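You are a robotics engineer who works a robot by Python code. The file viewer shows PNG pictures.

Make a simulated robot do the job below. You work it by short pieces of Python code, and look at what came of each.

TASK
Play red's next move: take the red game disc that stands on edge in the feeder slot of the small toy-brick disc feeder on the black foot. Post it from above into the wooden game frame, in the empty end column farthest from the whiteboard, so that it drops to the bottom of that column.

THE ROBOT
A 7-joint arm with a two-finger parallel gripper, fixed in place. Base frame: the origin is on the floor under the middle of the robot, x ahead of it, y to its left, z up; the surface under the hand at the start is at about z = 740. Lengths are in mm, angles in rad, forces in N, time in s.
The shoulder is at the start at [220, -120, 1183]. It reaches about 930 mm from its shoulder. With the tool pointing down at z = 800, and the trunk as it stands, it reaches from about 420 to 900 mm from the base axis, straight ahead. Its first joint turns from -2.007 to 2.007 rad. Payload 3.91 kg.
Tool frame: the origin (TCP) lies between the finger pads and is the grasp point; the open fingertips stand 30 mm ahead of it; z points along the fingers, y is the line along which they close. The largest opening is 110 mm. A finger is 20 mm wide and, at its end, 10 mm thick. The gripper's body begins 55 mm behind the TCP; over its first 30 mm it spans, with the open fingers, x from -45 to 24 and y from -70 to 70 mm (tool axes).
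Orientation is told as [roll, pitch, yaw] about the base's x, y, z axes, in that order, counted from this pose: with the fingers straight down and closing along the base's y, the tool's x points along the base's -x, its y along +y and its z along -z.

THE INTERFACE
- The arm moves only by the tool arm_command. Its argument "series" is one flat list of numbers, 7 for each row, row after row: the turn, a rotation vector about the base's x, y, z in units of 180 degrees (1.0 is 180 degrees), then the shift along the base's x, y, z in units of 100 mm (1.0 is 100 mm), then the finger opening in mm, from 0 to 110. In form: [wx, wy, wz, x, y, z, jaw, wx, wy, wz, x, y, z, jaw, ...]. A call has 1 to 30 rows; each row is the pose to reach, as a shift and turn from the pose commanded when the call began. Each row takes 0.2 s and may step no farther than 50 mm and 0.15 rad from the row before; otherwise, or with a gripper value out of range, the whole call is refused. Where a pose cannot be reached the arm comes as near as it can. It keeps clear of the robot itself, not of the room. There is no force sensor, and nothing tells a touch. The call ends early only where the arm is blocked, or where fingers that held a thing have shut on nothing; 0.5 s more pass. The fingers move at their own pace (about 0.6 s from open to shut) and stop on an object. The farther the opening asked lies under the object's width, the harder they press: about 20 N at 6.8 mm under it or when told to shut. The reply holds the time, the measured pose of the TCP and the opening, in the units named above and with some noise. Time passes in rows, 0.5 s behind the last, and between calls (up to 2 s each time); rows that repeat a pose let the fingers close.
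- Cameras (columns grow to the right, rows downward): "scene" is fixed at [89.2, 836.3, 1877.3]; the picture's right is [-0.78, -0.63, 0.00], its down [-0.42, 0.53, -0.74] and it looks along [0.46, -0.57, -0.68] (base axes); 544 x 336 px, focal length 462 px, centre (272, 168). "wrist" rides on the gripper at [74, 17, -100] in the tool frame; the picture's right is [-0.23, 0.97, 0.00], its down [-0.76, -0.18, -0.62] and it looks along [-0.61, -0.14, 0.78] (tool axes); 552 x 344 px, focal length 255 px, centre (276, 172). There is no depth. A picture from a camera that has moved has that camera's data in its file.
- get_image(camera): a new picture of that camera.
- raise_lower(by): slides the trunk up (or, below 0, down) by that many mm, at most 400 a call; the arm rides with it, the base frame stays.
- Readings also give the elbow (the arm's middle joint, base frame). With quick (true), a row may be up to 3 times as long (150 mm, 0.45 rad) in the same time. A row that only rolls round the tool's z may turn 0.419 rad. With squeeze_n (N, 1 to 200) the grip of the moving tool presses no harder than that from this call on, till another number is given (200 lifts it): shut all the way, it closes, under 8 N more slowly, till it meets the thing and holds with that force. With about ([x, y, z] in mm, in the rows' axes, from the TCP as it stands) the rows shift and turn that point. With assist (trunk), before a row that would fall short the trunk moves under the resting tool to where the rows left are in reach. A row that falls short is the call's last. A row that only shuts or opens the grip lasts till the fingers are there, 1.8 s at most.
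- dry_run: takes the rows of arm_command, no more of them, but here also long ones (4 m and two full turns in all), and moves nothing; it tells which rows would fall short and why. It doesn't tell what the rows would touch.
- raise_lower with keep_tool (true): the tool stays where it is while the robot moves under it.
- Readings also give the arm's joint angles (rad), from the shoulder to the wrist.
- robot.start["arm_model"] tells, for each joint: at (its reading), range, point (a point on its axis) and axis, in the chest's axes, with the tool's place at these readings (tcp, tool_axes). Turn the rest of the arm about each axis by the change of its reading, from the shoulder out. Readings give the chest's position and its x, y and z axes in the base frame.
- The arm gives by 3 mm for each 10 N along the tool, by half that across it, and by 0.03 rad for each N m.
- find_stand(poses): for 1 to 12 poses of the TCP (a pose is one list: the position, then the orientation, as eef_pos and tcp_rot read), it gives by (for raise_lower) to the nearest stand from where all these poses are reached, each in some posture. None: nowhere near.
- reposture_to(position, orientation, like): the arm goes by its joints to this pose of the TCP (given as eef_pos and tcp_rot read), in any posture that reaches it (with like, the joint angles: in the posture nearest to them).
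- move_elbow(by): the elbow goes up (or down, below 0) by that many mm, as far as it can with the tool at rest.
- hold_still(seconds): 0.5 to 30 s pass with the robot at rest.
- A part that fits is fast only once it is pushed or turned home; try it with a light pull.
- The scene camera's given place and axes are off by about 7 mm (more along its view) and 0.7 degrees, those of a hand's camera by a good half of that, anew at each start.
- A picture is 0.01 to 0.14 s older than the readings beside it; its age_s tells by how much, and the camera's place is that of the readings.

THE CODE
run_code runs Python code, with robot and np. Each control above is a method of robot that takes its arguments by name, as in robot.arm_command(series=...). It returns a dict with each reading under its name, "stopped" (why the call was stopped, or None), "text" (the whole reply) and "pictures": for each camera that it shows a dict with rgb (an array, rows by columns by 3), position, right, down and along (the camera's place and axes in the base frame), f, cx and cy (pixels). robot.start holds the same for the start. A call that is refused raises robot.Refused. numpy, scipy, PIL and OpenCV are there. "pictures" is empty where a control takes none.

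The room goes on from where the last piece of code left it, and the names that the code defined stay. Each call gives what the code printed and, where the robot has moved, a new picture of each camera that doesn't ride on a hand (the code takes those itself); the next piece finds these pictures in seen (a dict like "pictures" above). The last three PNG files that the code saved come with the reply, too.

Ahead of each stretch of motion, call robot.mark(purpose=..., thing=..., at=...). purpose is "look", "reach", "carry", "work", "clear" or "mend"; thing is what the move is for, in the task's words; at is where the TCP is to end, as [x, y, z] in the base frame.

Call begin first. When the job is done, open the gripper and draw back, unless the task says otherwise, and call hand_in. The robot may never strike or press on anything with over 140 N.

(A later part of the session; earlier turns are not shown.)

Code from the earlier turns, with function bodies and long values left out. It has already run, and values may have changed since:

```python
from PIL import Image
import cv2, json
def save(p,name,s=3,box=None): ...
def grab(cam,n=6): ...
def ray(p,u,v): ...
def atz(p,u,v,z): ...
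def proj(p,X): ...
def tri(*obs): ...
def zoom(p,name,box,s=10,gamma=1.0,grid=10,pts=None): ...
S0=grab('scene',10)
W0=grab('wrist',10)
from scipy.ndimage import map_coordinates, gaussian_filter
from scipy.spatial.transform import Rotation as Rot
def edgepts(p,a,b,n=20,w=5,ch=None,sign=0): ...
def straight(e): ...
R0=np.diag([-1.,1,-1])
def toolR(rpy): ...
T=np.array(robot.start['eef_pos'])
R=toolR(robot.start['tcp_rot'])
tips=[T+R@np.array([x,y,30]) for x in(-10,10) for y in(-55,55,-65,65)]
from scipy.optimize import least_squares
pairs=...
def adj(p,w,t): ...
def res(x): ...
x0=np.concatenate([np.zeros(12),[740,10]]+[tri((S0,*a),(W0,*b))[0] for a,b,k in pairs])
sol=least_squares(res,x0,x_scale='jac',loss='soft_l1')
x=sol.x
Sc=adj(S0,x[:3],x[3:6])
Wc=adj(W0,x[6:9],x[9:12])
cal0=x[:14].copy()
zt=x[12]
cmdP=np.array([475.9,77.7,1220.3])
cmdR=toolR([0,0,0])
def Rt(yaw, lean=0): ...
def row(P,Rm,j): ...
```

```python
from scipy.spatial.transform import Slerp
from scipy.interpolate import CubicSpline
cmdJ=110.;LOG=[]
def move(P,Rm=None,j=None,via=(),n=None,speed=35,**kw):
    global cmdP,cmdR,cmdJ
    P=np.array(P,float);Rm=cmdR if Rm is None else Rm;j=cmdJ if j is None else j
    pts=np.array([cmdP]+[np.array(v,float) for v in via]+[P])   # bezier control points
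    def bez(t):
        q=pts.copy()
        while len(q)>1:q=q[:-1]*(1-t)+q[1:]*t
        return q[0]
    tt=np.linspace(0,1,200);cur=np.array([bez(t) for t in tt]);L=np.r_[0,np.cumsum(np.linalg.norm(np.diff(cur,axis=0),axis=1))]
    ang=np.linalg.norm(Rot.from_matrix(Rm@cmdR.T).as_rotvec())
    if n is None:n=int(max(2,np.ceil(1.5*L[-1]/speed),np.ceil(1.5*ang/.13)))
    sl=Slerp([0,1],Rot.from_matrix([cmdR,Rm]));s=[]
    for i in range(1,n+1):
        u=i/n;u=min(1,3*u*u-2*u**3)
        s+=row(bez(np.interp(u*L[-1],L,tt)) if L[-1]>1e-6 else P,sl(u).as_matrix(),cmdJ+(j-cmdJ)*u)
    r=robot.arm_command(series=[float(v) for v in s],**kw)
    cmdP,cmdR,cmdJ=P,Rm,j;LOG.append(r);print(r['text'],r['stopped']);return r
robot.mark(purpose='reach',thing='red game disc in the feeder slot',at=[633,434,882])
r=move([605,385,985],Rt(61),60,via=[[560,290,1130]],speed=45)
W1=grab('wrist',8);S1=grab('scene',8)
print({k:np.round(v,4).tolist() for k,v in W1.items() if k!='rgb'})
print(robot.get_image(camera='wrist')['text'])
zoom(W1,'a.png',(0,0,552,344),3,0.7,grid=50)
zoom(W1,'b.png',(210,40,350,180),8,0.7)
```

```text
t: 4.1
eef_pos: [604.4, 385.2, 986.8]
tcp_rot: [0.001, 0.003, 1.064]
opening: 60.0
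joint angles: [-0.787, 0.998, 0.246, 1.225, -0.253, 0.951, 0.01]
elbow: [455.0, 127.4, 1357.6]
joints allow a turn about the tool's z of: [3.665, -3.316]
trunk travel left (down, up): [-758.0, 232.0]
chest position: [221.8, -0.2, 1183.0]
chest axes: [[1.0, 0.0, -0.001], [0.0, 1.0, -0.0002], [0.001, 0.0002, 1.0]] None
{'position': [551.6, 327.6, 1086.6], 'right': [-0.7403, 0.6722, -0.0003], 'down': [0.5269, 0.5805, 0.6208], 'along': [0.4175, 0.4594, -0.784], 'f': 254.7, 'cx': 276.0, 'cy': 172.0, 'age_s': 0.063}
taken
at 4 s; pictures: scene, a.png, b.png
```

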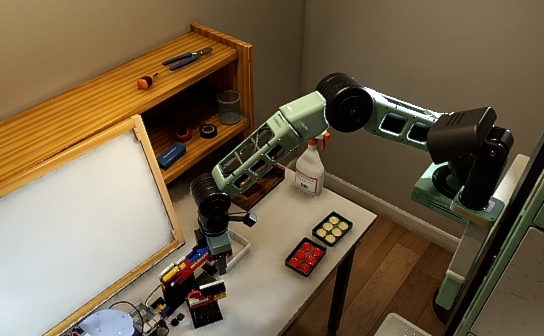

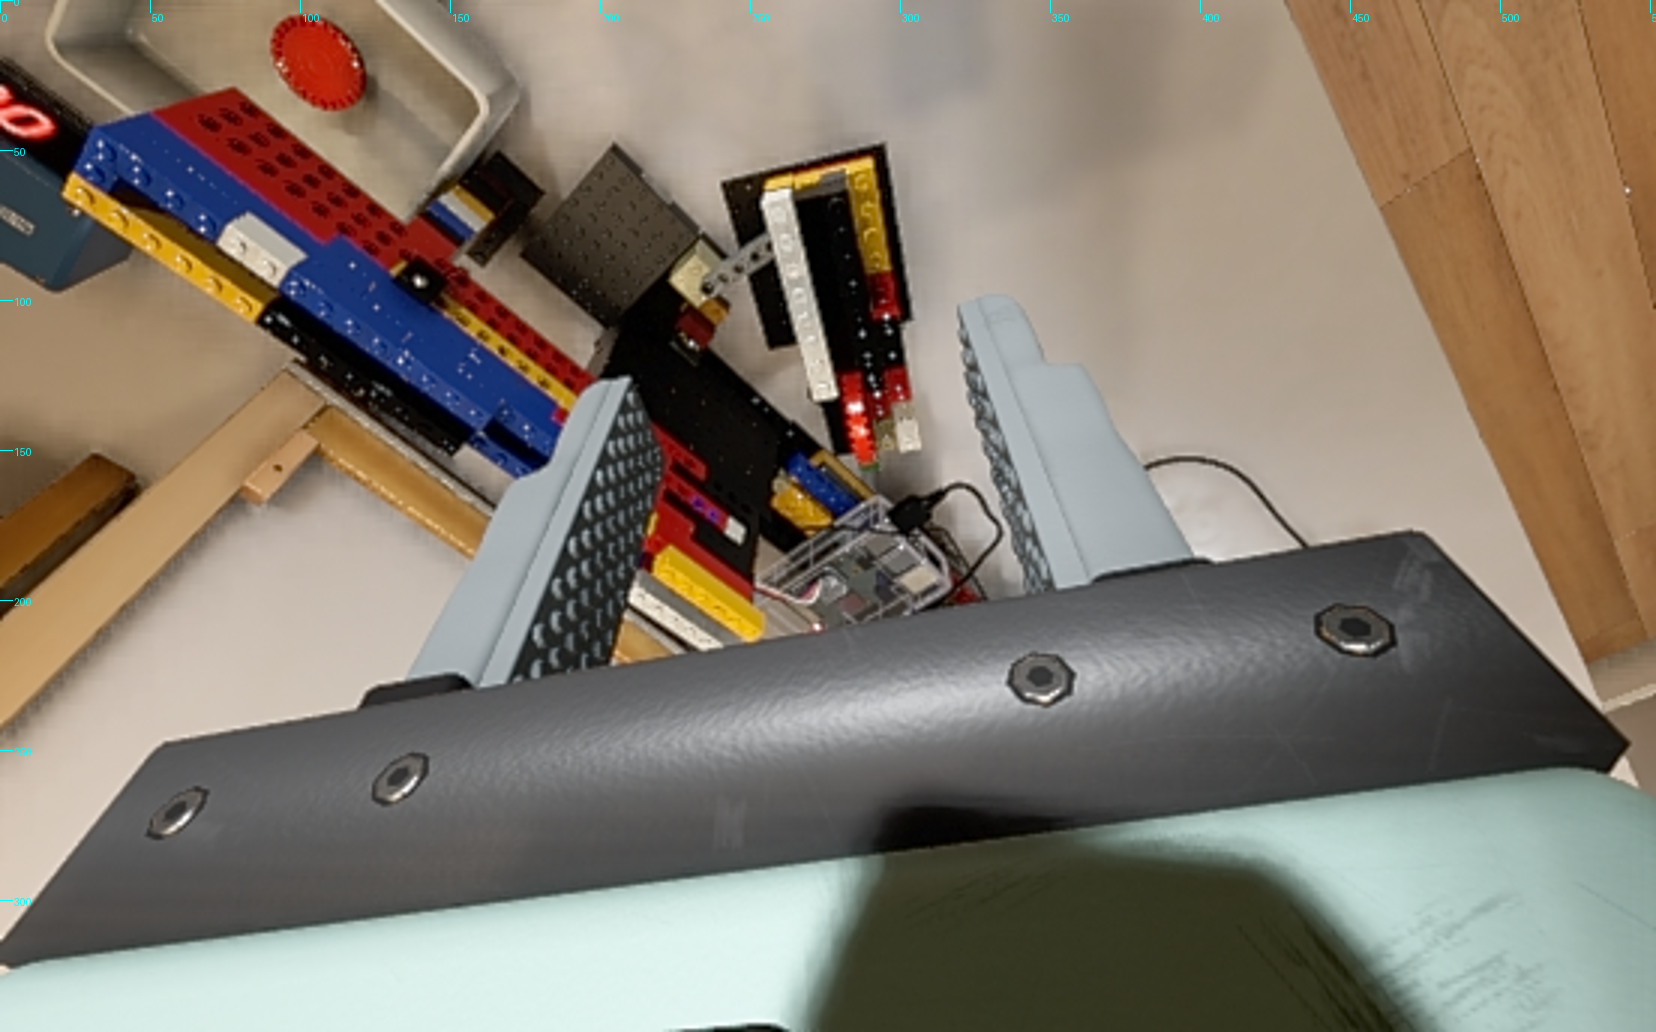

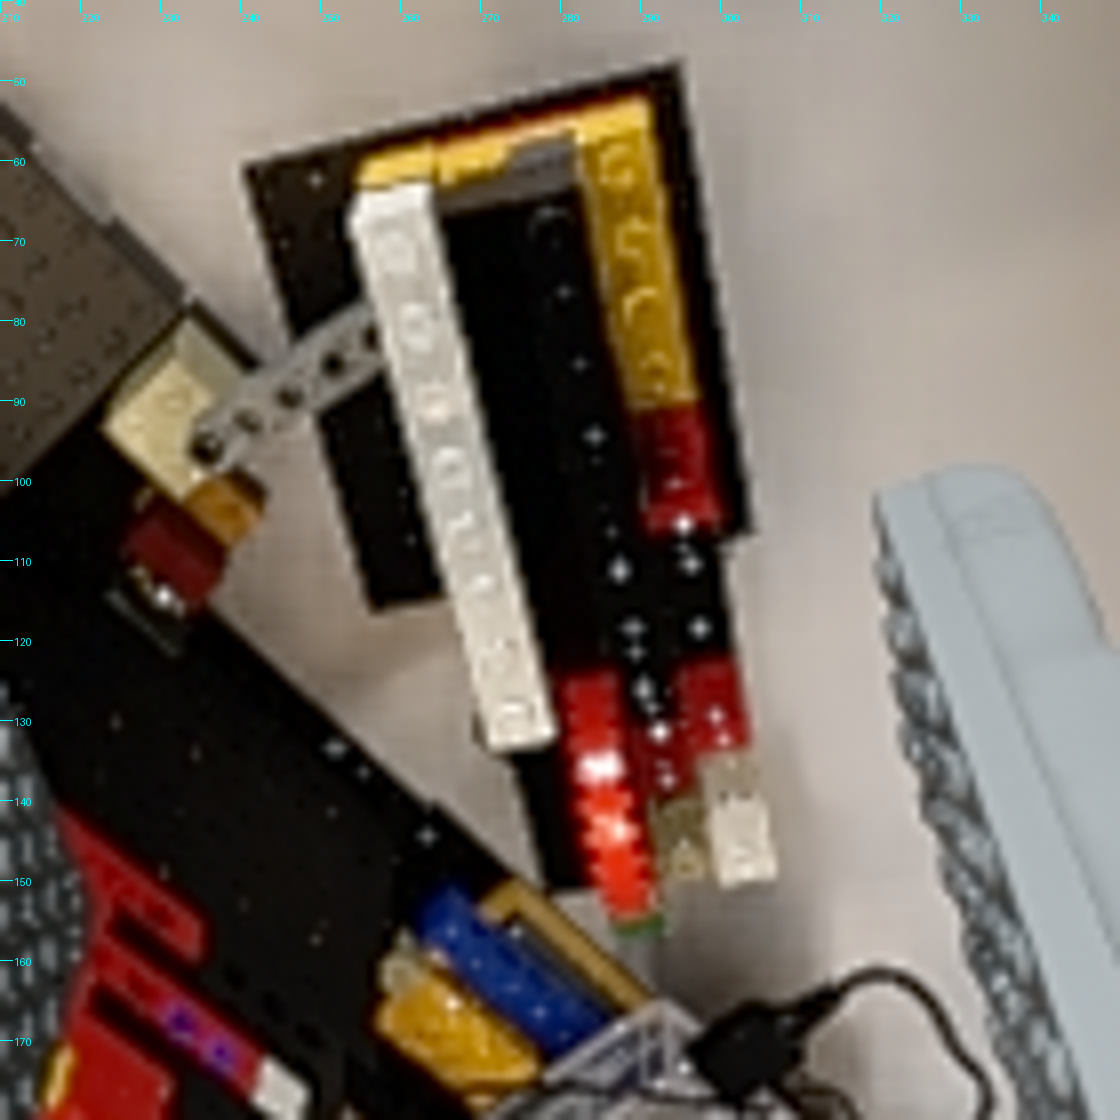

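```python
zoom(W1,'a.png',(255,105,325,170),16,0.5,grid=5)
zoom(W0,'b.png',(465,45,520,95),20,0.5,grid=5)
zoom(S1,'c.png',(175,230,250,320),12,0.6,grid=5)
```

```text
at 4 s; pictures: a.png, b.png, c.png
```

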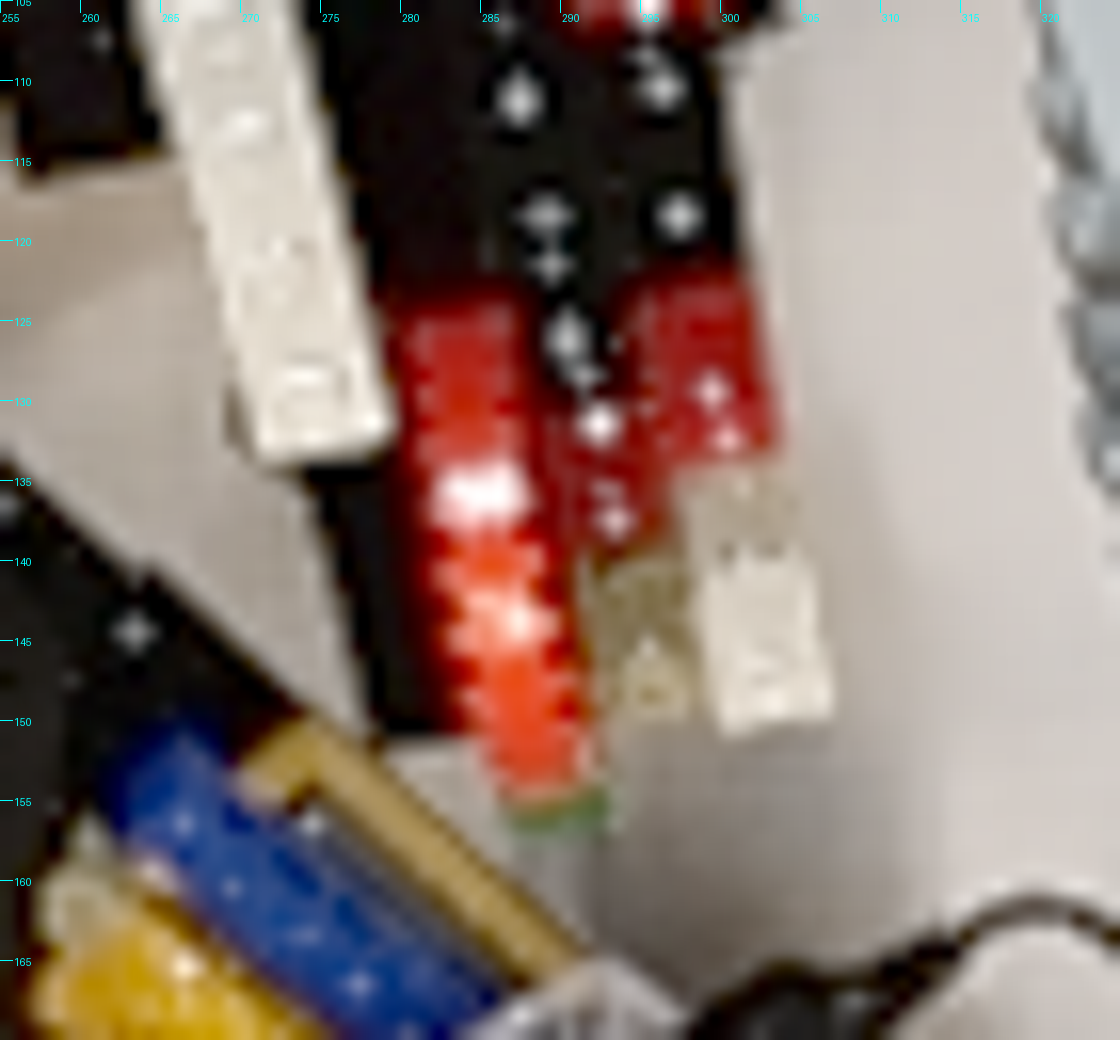

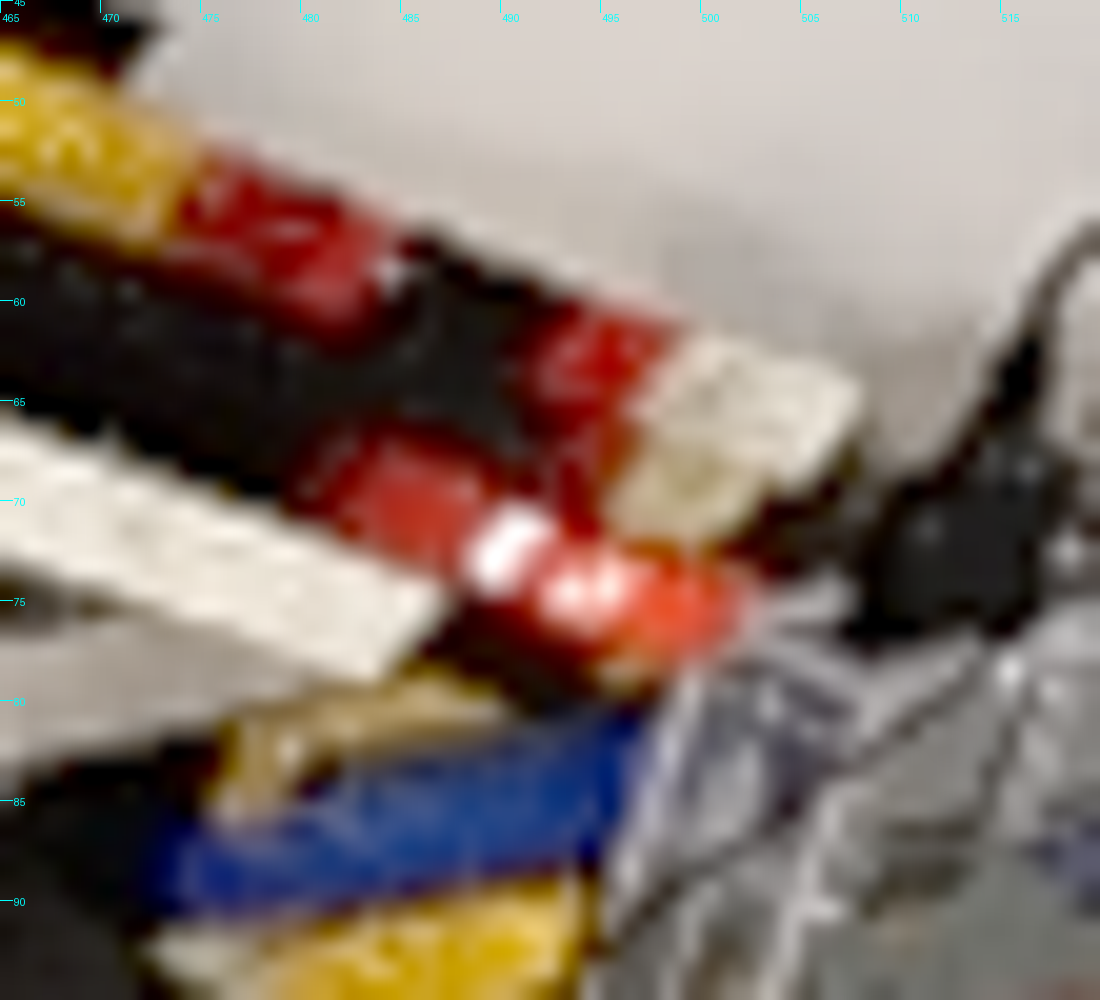

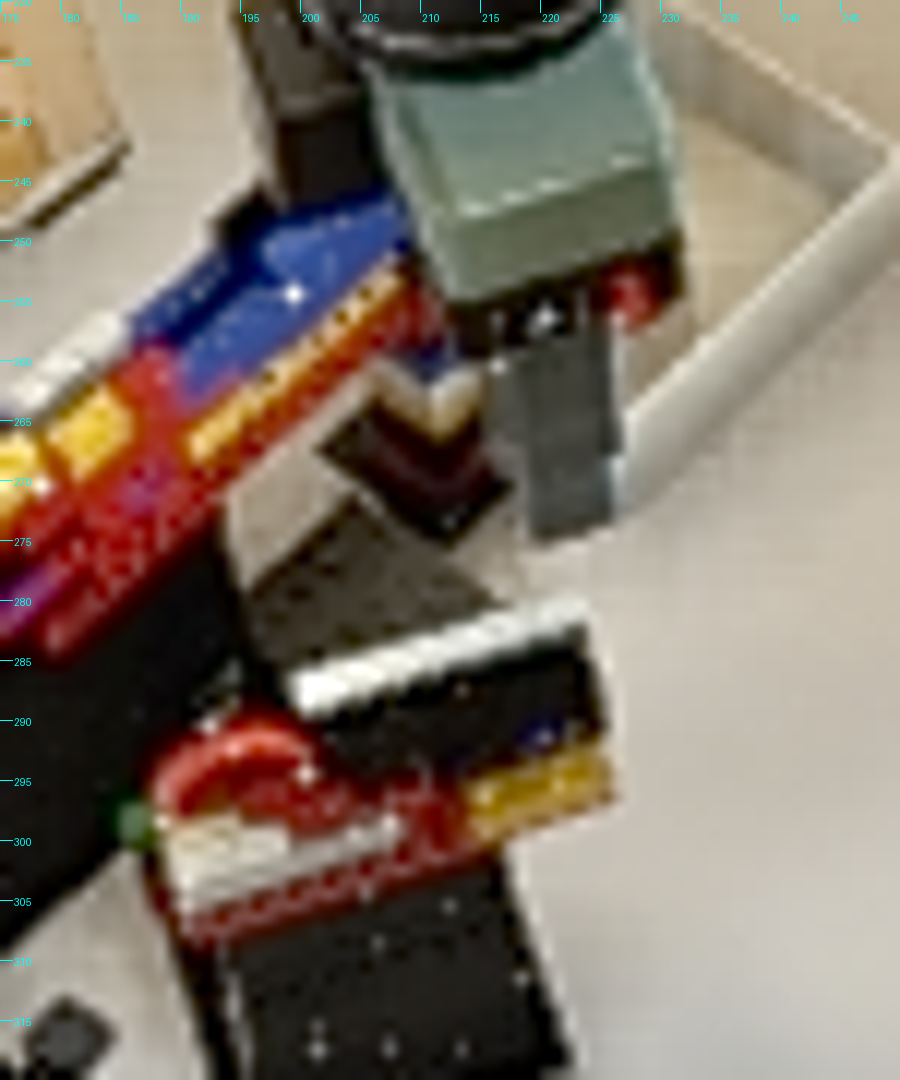

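```python
def multi(items,name,cols=2):
    ims=[]
    for it in items:
        p,box,s=it[:3]; zoom(p,'/tmp/_t.bmp',box,s,0.7,grid=5,pts=it[3] if len(it)>3 else None); ims.append(Image.open('/tmp/_t.bmp').copy())
    w=max(i.width for i in ims);h=max(i.height for i in ims)
    o=Image.new('RGB',(w*cols,h*((len(ims)+cols-1)//cols)))
    for k,i in enumerate(ims):o.paste(i,(w*(k%cols),h*(k//cols)))
    o.save(name)
multi([(W0,(145,125,195,175),12),(W0,(355,80,405,130),12),(W1,(185,115,235,165),12),(W1,(305,90,355,140),12)],'a.png')
```

```text
at 4 s; pictures: a.png
```

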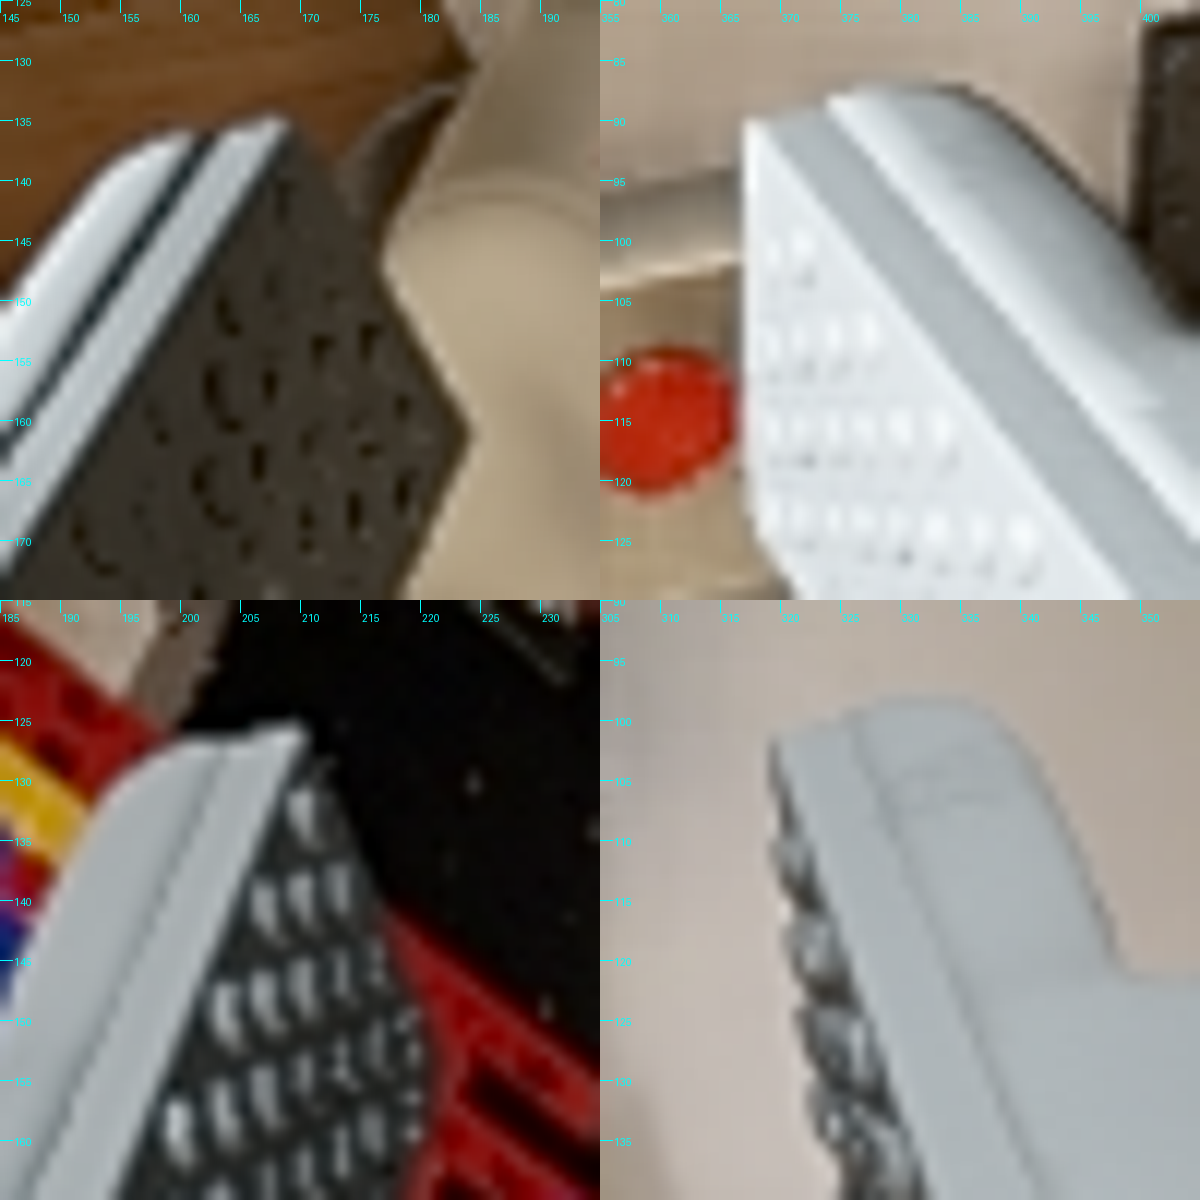

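```python
def camM(p):
    M=np.array([p['right'],p['down'],p['along']]).T;u,s,vt=np.linalg.svd(M);return u@vt
Mct=R0.T@camM(W0); pct=np.array([73.8,17.2,-100.0])
print(Mct.round(4).tolist(),W0['position'])
def toolpose(p):
    Rm=camM(p)@Mct.T;return p['position']-Rm@pct,Rm
def mk(p,pos,M):
    q=dict(p);q['position']=pos;q['right'],q['down'],q['along']=M.T;return q
def wcam(p,h,d=np.zeros(6)):
    Tp,Rm=toolpose(p);Rm=Rot.from_rotvec(d[:3]).as_matrix()@Rm;Tp=Tp+d[3:]
    return mk(p,Tp+Rm@(pct+h[3:6]),Rm@Rot.from_rotvec(h[:3]).as_matrix()@Mct)
def tcam(p,h): return mk(p,pct+h[3:6],Rot.from_rotvec(h[:3]).as_matrix()@Mct)
V={'W0':W0,'W1':W1}
OB={}
for i,(a,b,k) in enumerate(pairs[:16]): OB['p%d'%i]=({'S':a,'W0':b},k)
OB['p1'][0]['W1']=(106.3,20.7);OB['p1'][0]['W0']=(359.8,114.9)
OB['footNR']=({'S':(223,319.3),'W0':(441.5,33.3),'W1':(295,47.6)},0)
OB['footFR']=({'W0':(420.2,68),'W1':(240.2,60.6)},0)
OB['footFL']=({'W0':(450.2,78.6),'W1':(256,116.7)},None)
OB['footNL']=({'W0':(473.5,46),'W1':(304.2,106.6)},None)
OB['railA']=({'W0':(483.8,79.2),'W1':(271.2,134.2)},None)
OB['railB']=({'W0':(487.6,74.6),'W1':(279.7,132.8)},None)
OB['whiteA']=({'W0':(508.4,64.2),'W1':(307.3,149.7)},None)
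OB['whiteB']=({'W0':(504.8,69.3),'W1':(299.8,151.1)},None)
OB['yelend']=({'W0':(473,57.7),'W1':(289,91.5)},None)
OB['plate']=({'W0':(400.3,82.3),'W1':(204.7,47.7)},0)
FT=[(110,1,-1,(168.7,134.4)),(110,-1,-1,(184.3,161)),(110,1,1,(367,90)),(110,-1,1,(367.4,124.2)),(60,1,-1,(210.6,125)),(60,-1,-1,(221.6,153.5)),(60,1,1,(319,101.2))]
def bundle(verbose=True,extra=None):
    global C,H,PT,zt,FE
    names=list(OB);vs=list(V);nv=len(vs)
    def cams(x):
        c={'S':adj(S0,x[:3],x[3:6])}
        for i,v in enumerate(vs):c[v]=wcam(V[v],x[6:12],x[17+6*i:23+6*i])
        return c
    def res(x):
        c=cams(x);r=[x[:3]/.01,x[3:6]/7,x[6:9]/.006,x[9:12]/4,[(x[12]-740)/5,(x[13]-10)/3,(x[14]-.5)/.7,(x[15]-10)/.5,(x[16]-30)/.7]]
        for i in range(nv): r+=[x[17+6*i:20+6*i]/.001,x[20+6*i:23+6*i]/.25]
        X=x[17+6*nv:].reshape(-1,3)
        for n,Xi in zip(names,X):
            o,k=OB[n]
            for v,uv in o.items(): r.append((proj(c[v],Xi)-uv)/.4)
            if k is not None:r.append([(Xi[2]-x[12]-k*x[13])/1])
        tc=tcam(W0,x[6:12])
        for op,sx,sy,uv in FT:r.append((proj(tc,[sx*x[15],sy*(op/2+x[14]),x[16]])-uv)/.4)
        if extra: r.append(extra(dict(zip(names,X)),c))
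        return np.concatenate(r)
    x0=np.r_[cal0[:6],np.zeros(6),742,10,.5,10,30,np.zeros(6*nv)];c=cams(x0)
    x0=np.concatenate([x0]+[tri(*[(c[v],*uv) for v,uv in OB[n][0].items()])[0] for n in names])
    sol=least_squares(res,x0,x_scale='jac');sol=least_squares(res,sol.x,x_scale='jac',loss='soft_l1');x=sol.x
    C=cams(x);H=x[6:12];PT=dict(zip(names,x[17+6*nv:].reshape(-1,3)));zt=x[12];FE=x[14:17]
    print('cost',sol.cost,'S',np.degrees(x[:3]).round(2).tolist(),x[3:6],'H',np.degrees(x[6:9]).round(2).tolist(),x[9:12],x[12:17])
    tc=tcam(W0,H);print([np.round(proj(tc,[sx*x[15],sy*(op/2+x[14]),x[16]])-uv,1).tolist() for op,sx,sy,uv in FT])
    if verbose:
        for n in names:
            if n[0]!='p' or n in('p1','plate'):print(n,PT[n],[np.round(proj(C[v],PT[n])-uv,1).tolist() for v,uv in OB[n][0].items()])
bundle()
print('disc centre',tri((C['W1'],286.3,139),(C['W0'],491.3,72.8)))
e=edgepts(W1,(265,70),(278.7,130),w=2);e2=edgepts(W1,(292,60),(306,146),w=2)
for ee,z in((e,PT['railB'][2]),):
    q=np.array([atz(C['W1'],*u,z) for u in ee]);d=np.linalg.svd(q-q.mean(0))[2][0];print(np.degrees(np.arctan2(d[1],d[0]))%180)
d=PT['footNR']-PT['footFR'];print(np.degrees(np.arctan2(d[1],d[0]))-90,np.linalg.norm(d))
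```

```text
[[-0.2276, -0.7621, -0.6062], [0.9738, -0.1779, -0.142], [0.0004, -0.6226, 0.7825]] [ 402.1   94.7 1320.3]
cost 14.542461062594235 S [-0.53, 0.25, 0.09] [-13.2   1.7  22.5] H [-0.54, 0.09, -0.1] [-5.8  2.6  1.1] [743.1   9.7   0.7   9.9  30.1]
[[0.2, -0.3], [-0.1, 0.2], [0.1, 0.4], [0.0, -0.2], [-0.8, 0.1], [0.6, -0.0], [-0.1, -0.1]]
p1 [722.8 238.5 748.8] [[-0.2, 0.0], [0.0, 0.0], [-0.0, -0.1]]
footNR [581.8 406.3 743. ] [[-0.1, -0.0], [0.0, 0.2], [0.1, -0.1]]
footFR [643.  371.3 743.3] [[-0.2, 0.1], [0.2, 0.0]]
footFL [681.6 438.6 746.5] [[-0.0, 0.3], [0.1, -0.1]]
footNL [620.9 473.6 745.7] [[-0.0, 0.0], [0.0, -0.0]]
railA [637.2 423.7 868.9] [[0.0, -0.1], [-0.0, 0.0]]
railB [630.2 428.2 868.8] [[0.0, -0.1], [-0.0, 0.0]]
whiteA [627.9 471.9 851.4] [[-0.1, 0.1], [0.1, -0.0]]
whiteB [633.9 465.5 855.1] [[0.0, -0.0], [-0.0, 0.0]]
yelend [601.4 409.2 849.6] [[0.1, -0.6], [-0.3, 0.0]]
plate [664.7 331.4 743.1] [[-0.0, -0.3], [-0.1, 0.1]]
disc centre (array([635.4, 444.7, 854.1]), [array([-0.2,  0.1]), array([ 0.1, -0.1])])
60.0774111253669
60.24743035495996 70.51295574308838
at 4 s; pictures: none, as the robot has not moved
```

```python
robot.mark(purpose='reach',thing='red game disc in the feeder slot',at=[635.4,444.7,888])
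r=move([635.4,444.7,915],Rt(60.2),30,via=[[630,435,960]],speed=30)
W2=grab('wrist',8);S2=grab('scene',8);V['W2']=W2
Tp,Rm=toolpose(W2);print(Tp,Rot.from_matrix(Rm@R0.T).as_euler('xyz',degrees=True).round(2).tolist())
c=wcam(W2,H)
for n in ['footNR','footFR','footFL','footNL','railA','railB','whiteA','whiteB','yelend','plate']:print(n,proj(c,PT[n]))
zoom(W2,'a.png',(0,0,552,344),3,0.7,grid=50)
zoom(W2,'b.png',(215,55,315,155),12,0.6,grid=5)
zoom(S2,'c.png',(165,250,240,330),12,0.6,grid=5)
```

```text
t: 6.0
eef_pos: [633.5, 446.0, 916.6]
tcp_rot: [-0.001, 0.001, 1.055]
opening: 28.6
joint angles: [-0.866, 1.344, 0.237, 0.689, -0.253, 1.129, -0.024]
elbow: [460.1, 177.1, 1232.3]
joints allow a turn about the tool's z of: [3.316, -3.142]
trunk travel left (down, up): [-758.0, 232.0]
chest position: [221.8, -0.1, 1183.0]
chest axes: [[1.0, 0.0, -0.001], [0.0, 1.0, -0.0003], [0.001, 0.0003, 1.0]] None
[633.2 446.7 915.6] [0.16, 0.06, 60.45]
footNR [280.4 -19.5]
footFR [202.8   2.7]
footFL [231.   88.2]
footNL [296.1  73. ]
railA [235.3  94. ]
railB [249.2  91.4]
whiteA [297.7 124.5]
whiteB [285.7 126.3]
yelend [262.7  20.2]
plate [149.2 -18. ]
at 6 s; pictures: scene, a.png, b.png, c.png
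```

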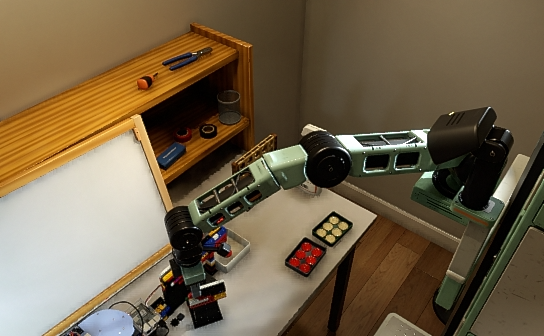

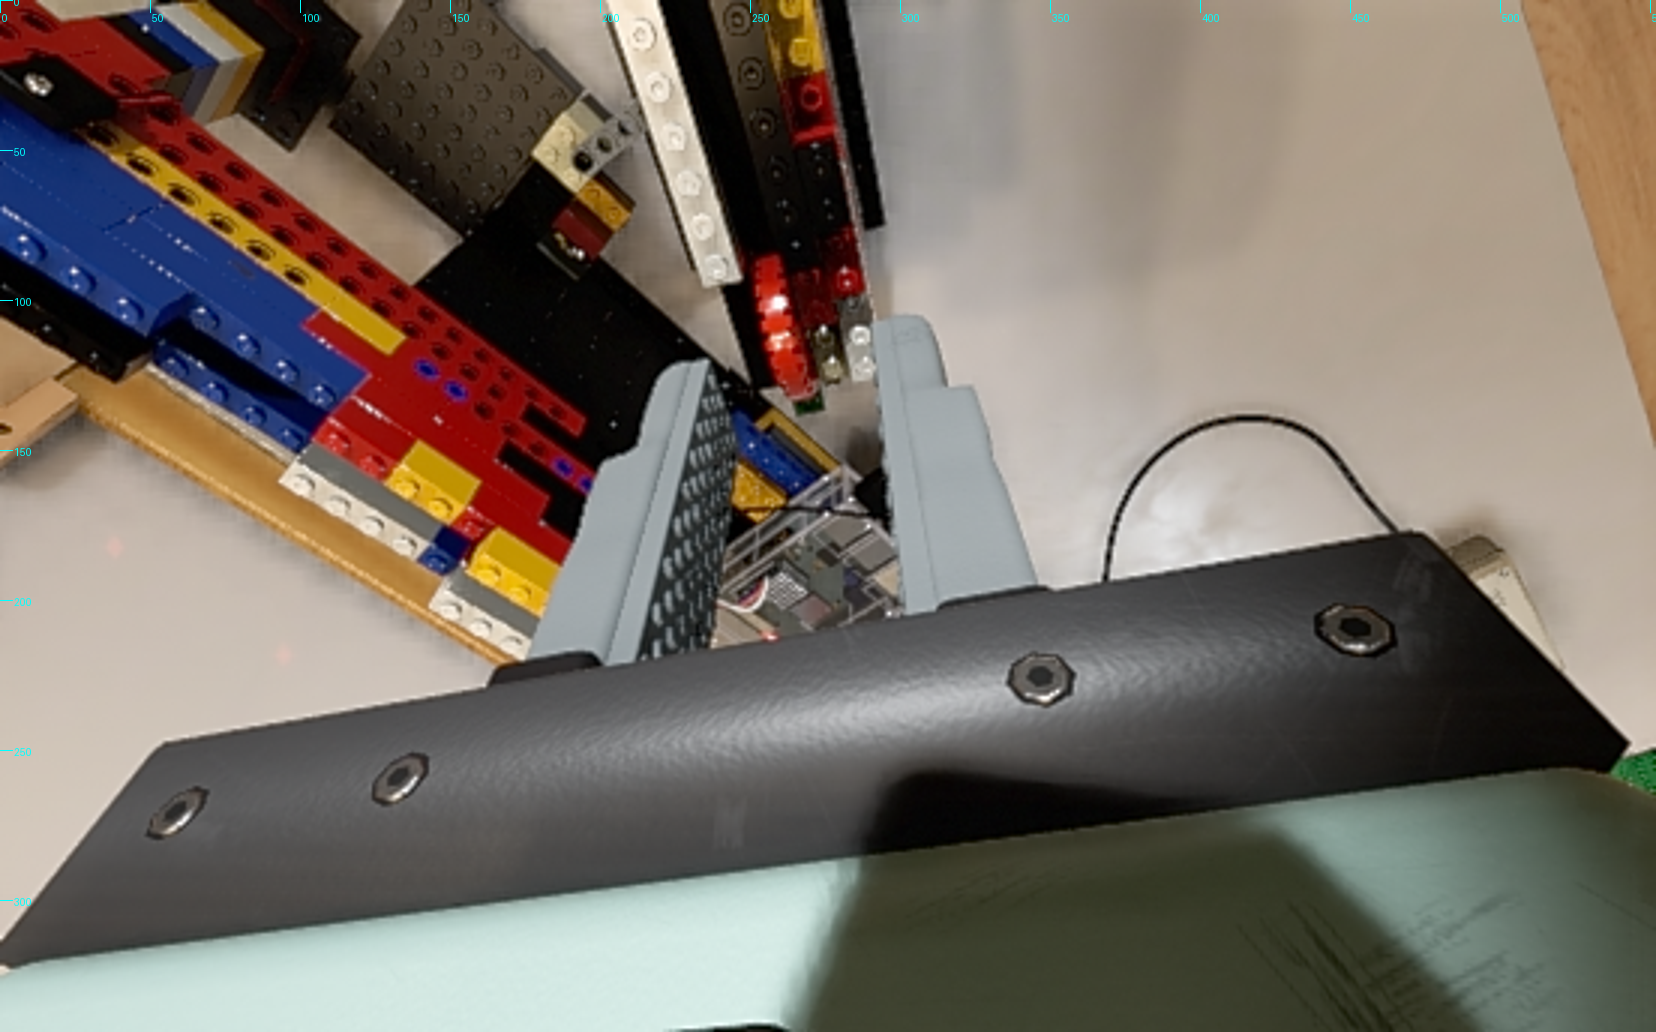

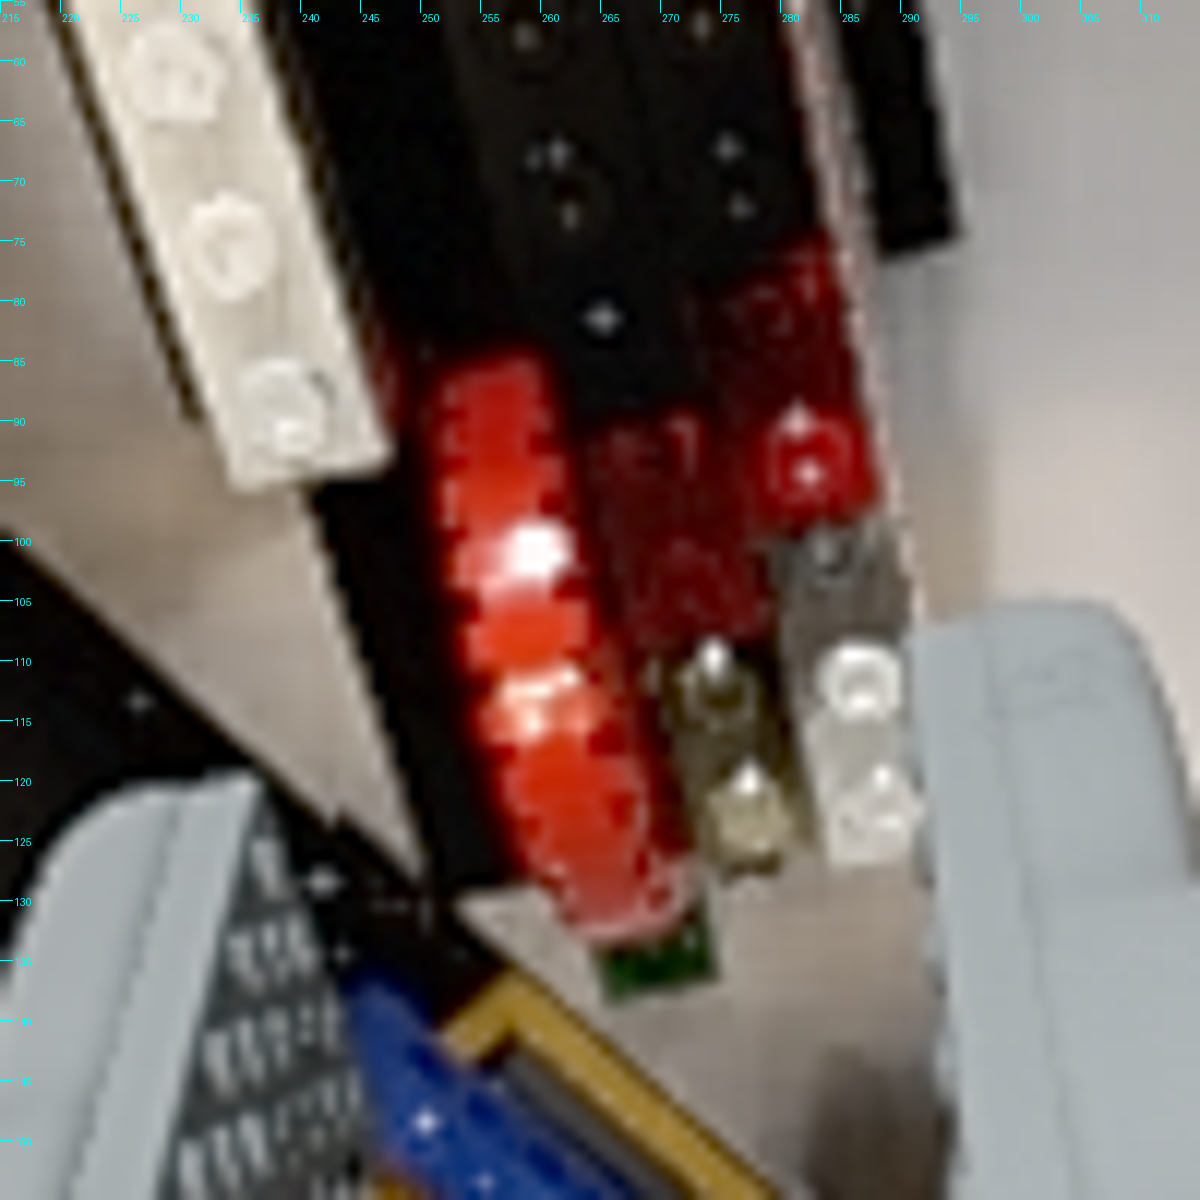

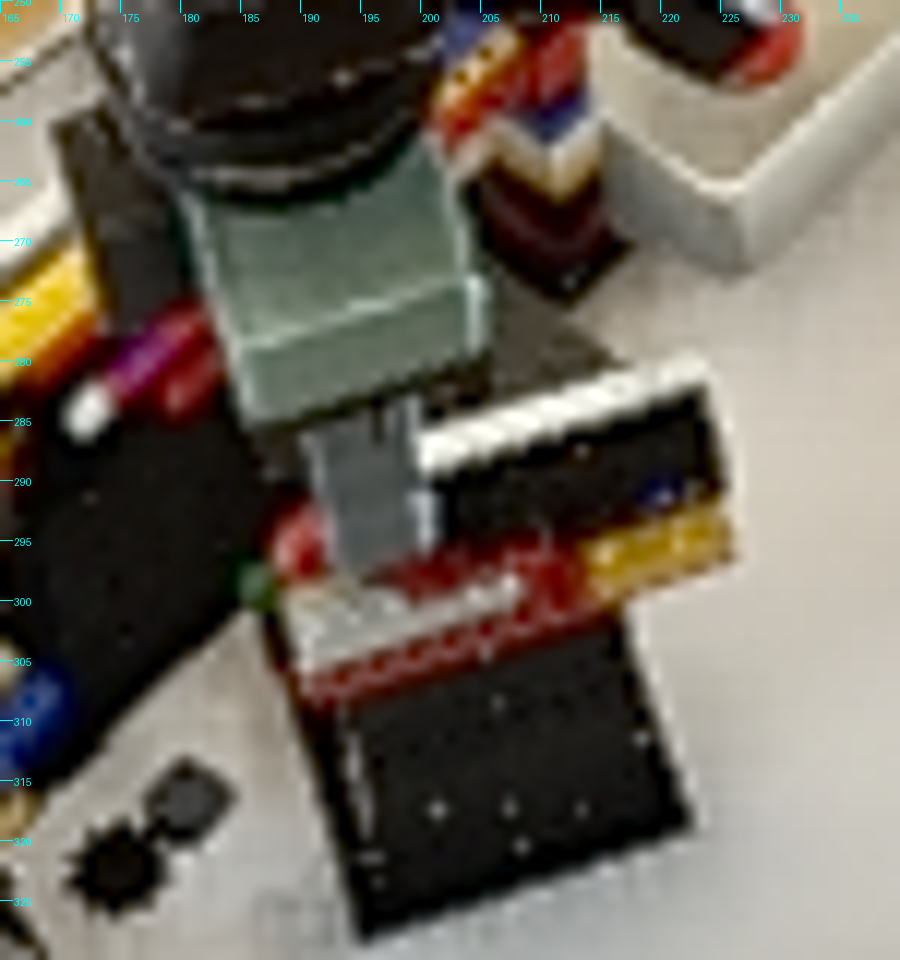

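```python
for i in range(4):
    p=robot.get_image(camera='wrist')['pictures']['wrist'];Tp,Rm=toolpose(p);print(Tp,Rot.from_matrix(Rm@R0.T).as_euler('xyz',degrees=True).round(2).tolist())
W2b=grab('wrist',8)
def shift(a,b,box):
    f=lambda p:np.asarray(p['rgb'],np.float32).mean(2)[box[1]:box[3],box[0]:box[2]]
    M=np.eye(2,3,dtype=np.float32);cc,M=cv2.findTransformECC(f(a),f(b),M,cv2.MOTION_TRANSLATION);return M[:,2].round(2).tolist()
print(shift(W2,W2b,(180,10,300,100)))
for n,uv in {'footFL':(231,90.3),'footNL':(295.2,74.8),'railA':(234.4,96.1),'railB':(247.9,93.6),'whiteB':(284,127.5)}.items(): OB[n][0]['W2']=uv
OB['blackend']=({'W1':(278,151.7),'W2':(250.6,130.3)},None)
OB['greenA']=({'W1':(287,157.3),'W2':(265.5,138.6)},None)
OB['greenB']=({'W1':(293.5,156),'W2':(275,136.6)},None)
OB['tanstud']=({'W1':(295.8,148),'W2':(277.4,123.5)},None)
OB['whstud']=({'W1':(303,147.8),'W2':(288.3,122.2)},None)
OB['beamhole']=({'W1':(235.8,96),'W2':(194.3,53.7)},None)
OB['plate2']=({'W1':(173.3,85),'W2':(109.3,41.7)},None)
FT+=[(28.8,1,-1,(236.8,119.2)),(28.8,1,1,(290.8,107.3))]
bundle()
u=np.array([np.cos(np.radians(60.2)),np.sin(np.radians(60.2)),0]);nn=np.array([-u[1],u[0],0])
D,e=tri((C['W1'],286.3,139),(C['W0'],491.3,72.8),(C['W2'],260.6,109));print(D,e)
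def circ(D,u,nn,r=16,t=7,k=40,w=np.array([0,0,1.])):
    return np.array([D+r*np.cos(a)*u+r*np.sin(a)*w+s*t/2*nn for a in np.linspace(0,2*np.pi,k,endpoint=False) for s in(-1,1)])
for n in ['railA','railB','whiteA','whiteB','blackend','greenA','greenB','tanstud','whstud']:print(n,np.array([(PT[n]-D)@u,(PT[n]-D)@nn,PT[n][2]-D[2]]))
cc=circ(D,u,nn)
multi([(W2,(230,78,290,143),10,proj(C['W2'],cc)),(W1,(265,115,310,162),13,proj(C['W1'],cc)),(W0,(472,55,512,90),15,proj(C['W0'],cc)),(S0,(180,280,210,310),20,proj(C['S'],cc))],'a.png')
```

```text
[633.2 446.7 915.6] [0.16, 0.06, 60.45]
[633.2 446.7 915.6] [0.16, 0.06, 60.45]
[633.2 446.7 915.6] [0.16, 0.06, 60.45]
[633.2 446.7 915.6] [0.16, 0.06, 60.45]
[-0.0, -0.0]
cost 22.573611792931885 S [-0.47, 0.21, 0.1] [-14.4   2.3  25.4] H [-0.49, -0.05, -0.07] [-5.4  2.7  1.1] [742.1   9.9   0.8   9.9  30.1]
[[0.4, -0.3], [0.1, 0.2], [0.2, 0.4], [0.1, -0.2], [-0.7, 0.1], [0.7, -0.0], [0.0, -0.2], [-0.5, 0.1], [-0.6, 0.1]]
p1 [724.6 238.3 748.2] [[-0.1, -0.0], [0.0, 0.0], [0.0, -0.0]]
footNR [583.3 406.7 742. ] [[-0.1, -0.0], [0.1, 0.2], [0.0, -0.1]]
footFR [644.7 371.6 742.3] [[-0.2, 0.1], [0.2, 0.0]]
footFL [684.9 440.8 742.1] [[-0.1, 0.2], [0.4, 0.1], [-0.1, -0.1]]
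footNL [623.  475.4 742.7] [[0.0, -0.1], [0.0, 0.0], [-0.1, -0.0]]
railA [638.6 424.2 868. ] [[-0.0, -0.1], [0.1, -0.1], [-0.1, 0.1]]
railB [631.5 428.6 868.1] [[0.0, -0.1], [0.0, -0.0], [-0.0, 0.0]]
whiteA [629.8 473.4 849.4] [[-0.1, 0.1], [0.1, -0.0]]
whiteB [634.9 465.3 855.7] [[0.1, 0.1], [-0.1, -0.2], [0.0, 0.1]]
yelend [602.7 409.6 848.8] [[0.1, -0.6], [-0.3, 0.0]]
plate [666.4 331.6 742.2] [[-0.0, -0.3], [-0.1, 0.1]]
blackend [654.5 451.7 853.1] [[-0.3, 0.3], [0.1, -0.2]]
greenA [651.8 464.  852.9] [[-0.0, 0.0], [0.0, -0.0]]
greenB [645.3 467.3 853.3] [[-0.1, 0.1], [0.1, -0.1]]
tanstud [636.6 460.4 854.1] [[-0.3, 0.2], [0.2, -0.1]]
whstud [629.2 463.1 858.2] [[-0.2, 0.1], [0.1, -0.1]]
beamhole [670.1 392.3 778. ] [[-0.1, 0.1], [0.0, -0.0]]
[637.2 445.1 853.4] [array([-0.5,  0.2]), array([0. , 0.1]), array([ 0.9, -0.5])]
railA [-17.5 -11.5  14.6]
railB [-17.2  -3.3  14.7]
whiteA [20.9 20.5 -4. ]
whiteB [16.3 12.   2.3]
blackend [ 14.3 -11.8  -0.3]
greenA [23.6 -3.3 -0.5]
greenB [23.3  4.  -0.1]
tanstud [12.9  8.1  0.7]
whstud [11.6 15.9  4.8]
at 6 s; pictures: a.png
```

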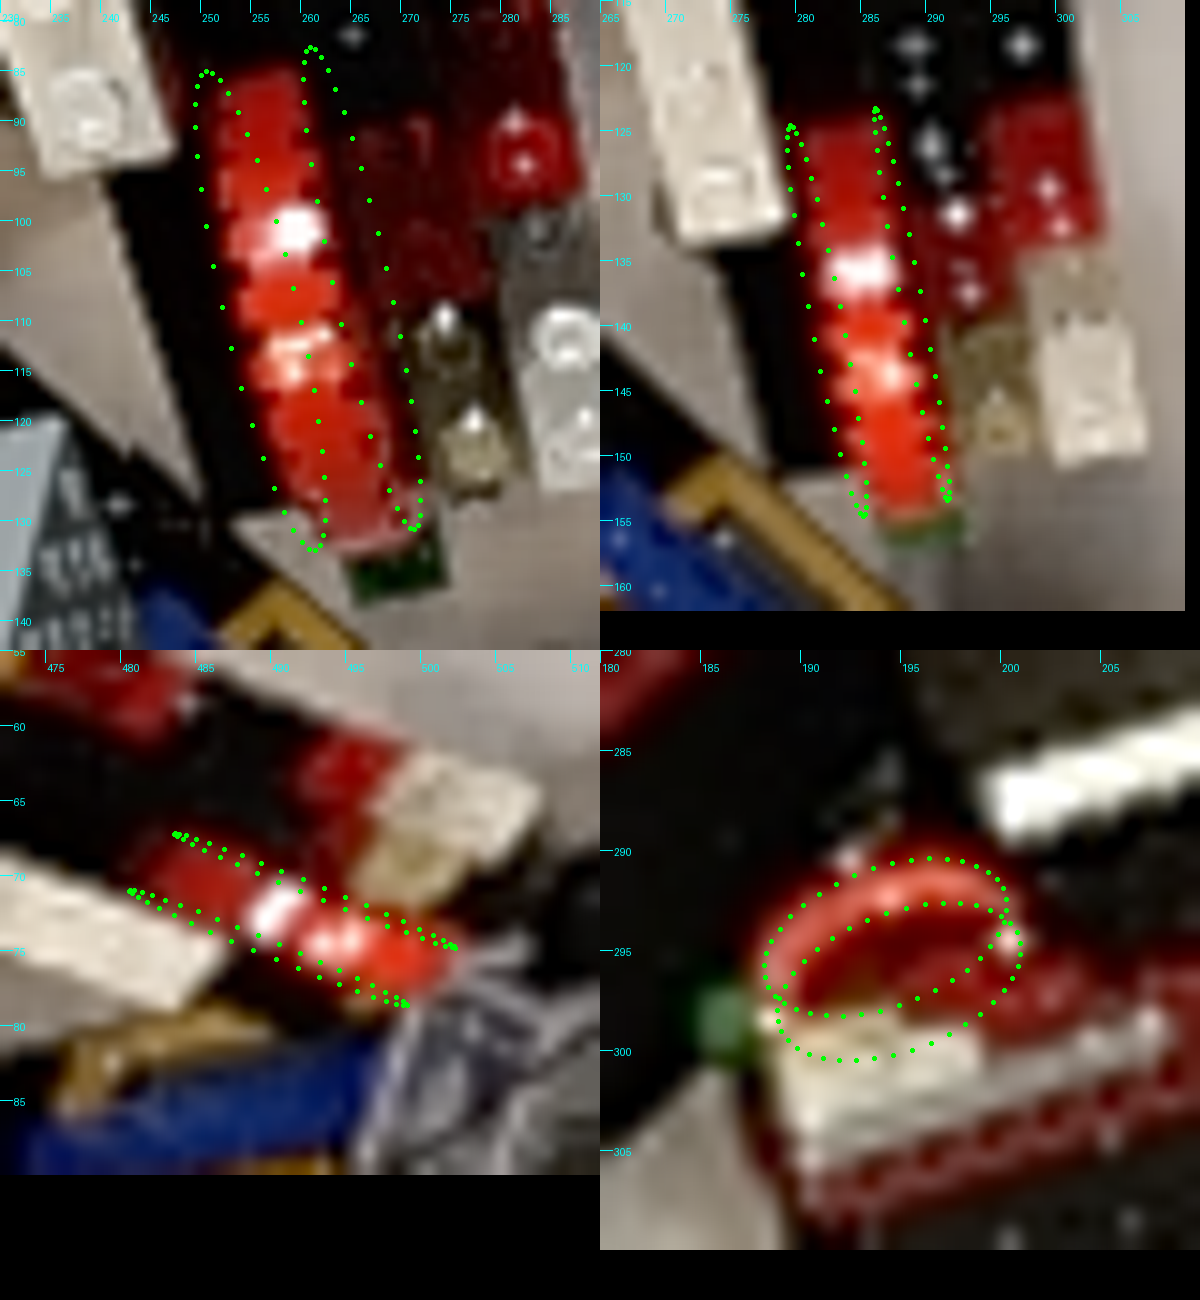

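```python
def toolof(c):
    Rm=camM(c)@(Rot.from_rotvec(H[:3]).as_matrix()@Mct).T;return c['position']-Rm@(pct+H[3:]),Rm
for v in V: print(v,toolpose(V[v])[0],toolof(C[v])[0])
Tp,Rm=toolof(C['W2'])
D=D+0.3*nn+0.3*u
goal=D+[0,0,36.8]
print('D in tool',Rm.T@(D-Tp),'shift',goal-Tp)
robot.mark(purpose='reach',thing='red game disc in the feeder slot',at=[float(v) for v in goal])
r=move(cmdP+(goal-Tp)*[.8,.8,1],Rt(60.1),22,via=[cmdP+(goal-Tp)*[.8,.8,.4]],n=4)
W3=grab('wrist',8);V['W3']=W3
Tp,Rm=toolpose(W3);print(Tp,Rot.from_matrix(Rm@R0.T).as_euler('xyz',degrees=True).round(2).tolist(),cmdP,'D in tool',Rm.T@(D-Tp))
c=wcam(W3,H)
zoom(W3,'b.png',(215,85,315,185),12,0.6,grid=5,pts=list(proj(c,circ(D,u,nn)))+[proj(c,PT[n]) for n in('railA','railB','footNL','greenA','greenB')])
zoom(W3,'a.png',(0,0,552,344),3,0.7,grid=50)
```

```text
W0 [ 475.9   77.5 1220.3] [ 475.9   77.5 1220.3]
W1 [602.3 383.6 986.4] [603.1 383.5 986.5]
W2 [633.2 446.7 915.6] [632.7 446.7 915.5]
D in tool [-1.2 -4.6 62.1] shift [  4.4  -1.1 -25.3]
t: 7.2
eef_pos: [637.5, 445.0, 890.6]
tcp_rot: [0.003, 0.003, 1.051]
opening: 22.9
joint angles: [-0.866, 1.403, 0.234, 0.637, -0.253, 1.122, -0.031]
elbow: [460.7, 176.1, 1211.3]
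joints allow a turn about the tool's z of: [3.316, -3.142]
trunk travel left (down, up): [-758.0, 232.0]
chest position: [221.8, -0.1, 1183.0]
chest axes: [[1.0, 0.0, -0.001], [0.0, 1.0, -0.0003], [0.001, 0.0003, 1.0]] None
[637.6 445.3 890.7] [0.18, 0.08, 60.18] [638.9 443.8 889.7] D in tool [-0.   0.4 37.3]
at 7 s; pictures: scene, b.png, a.png
```

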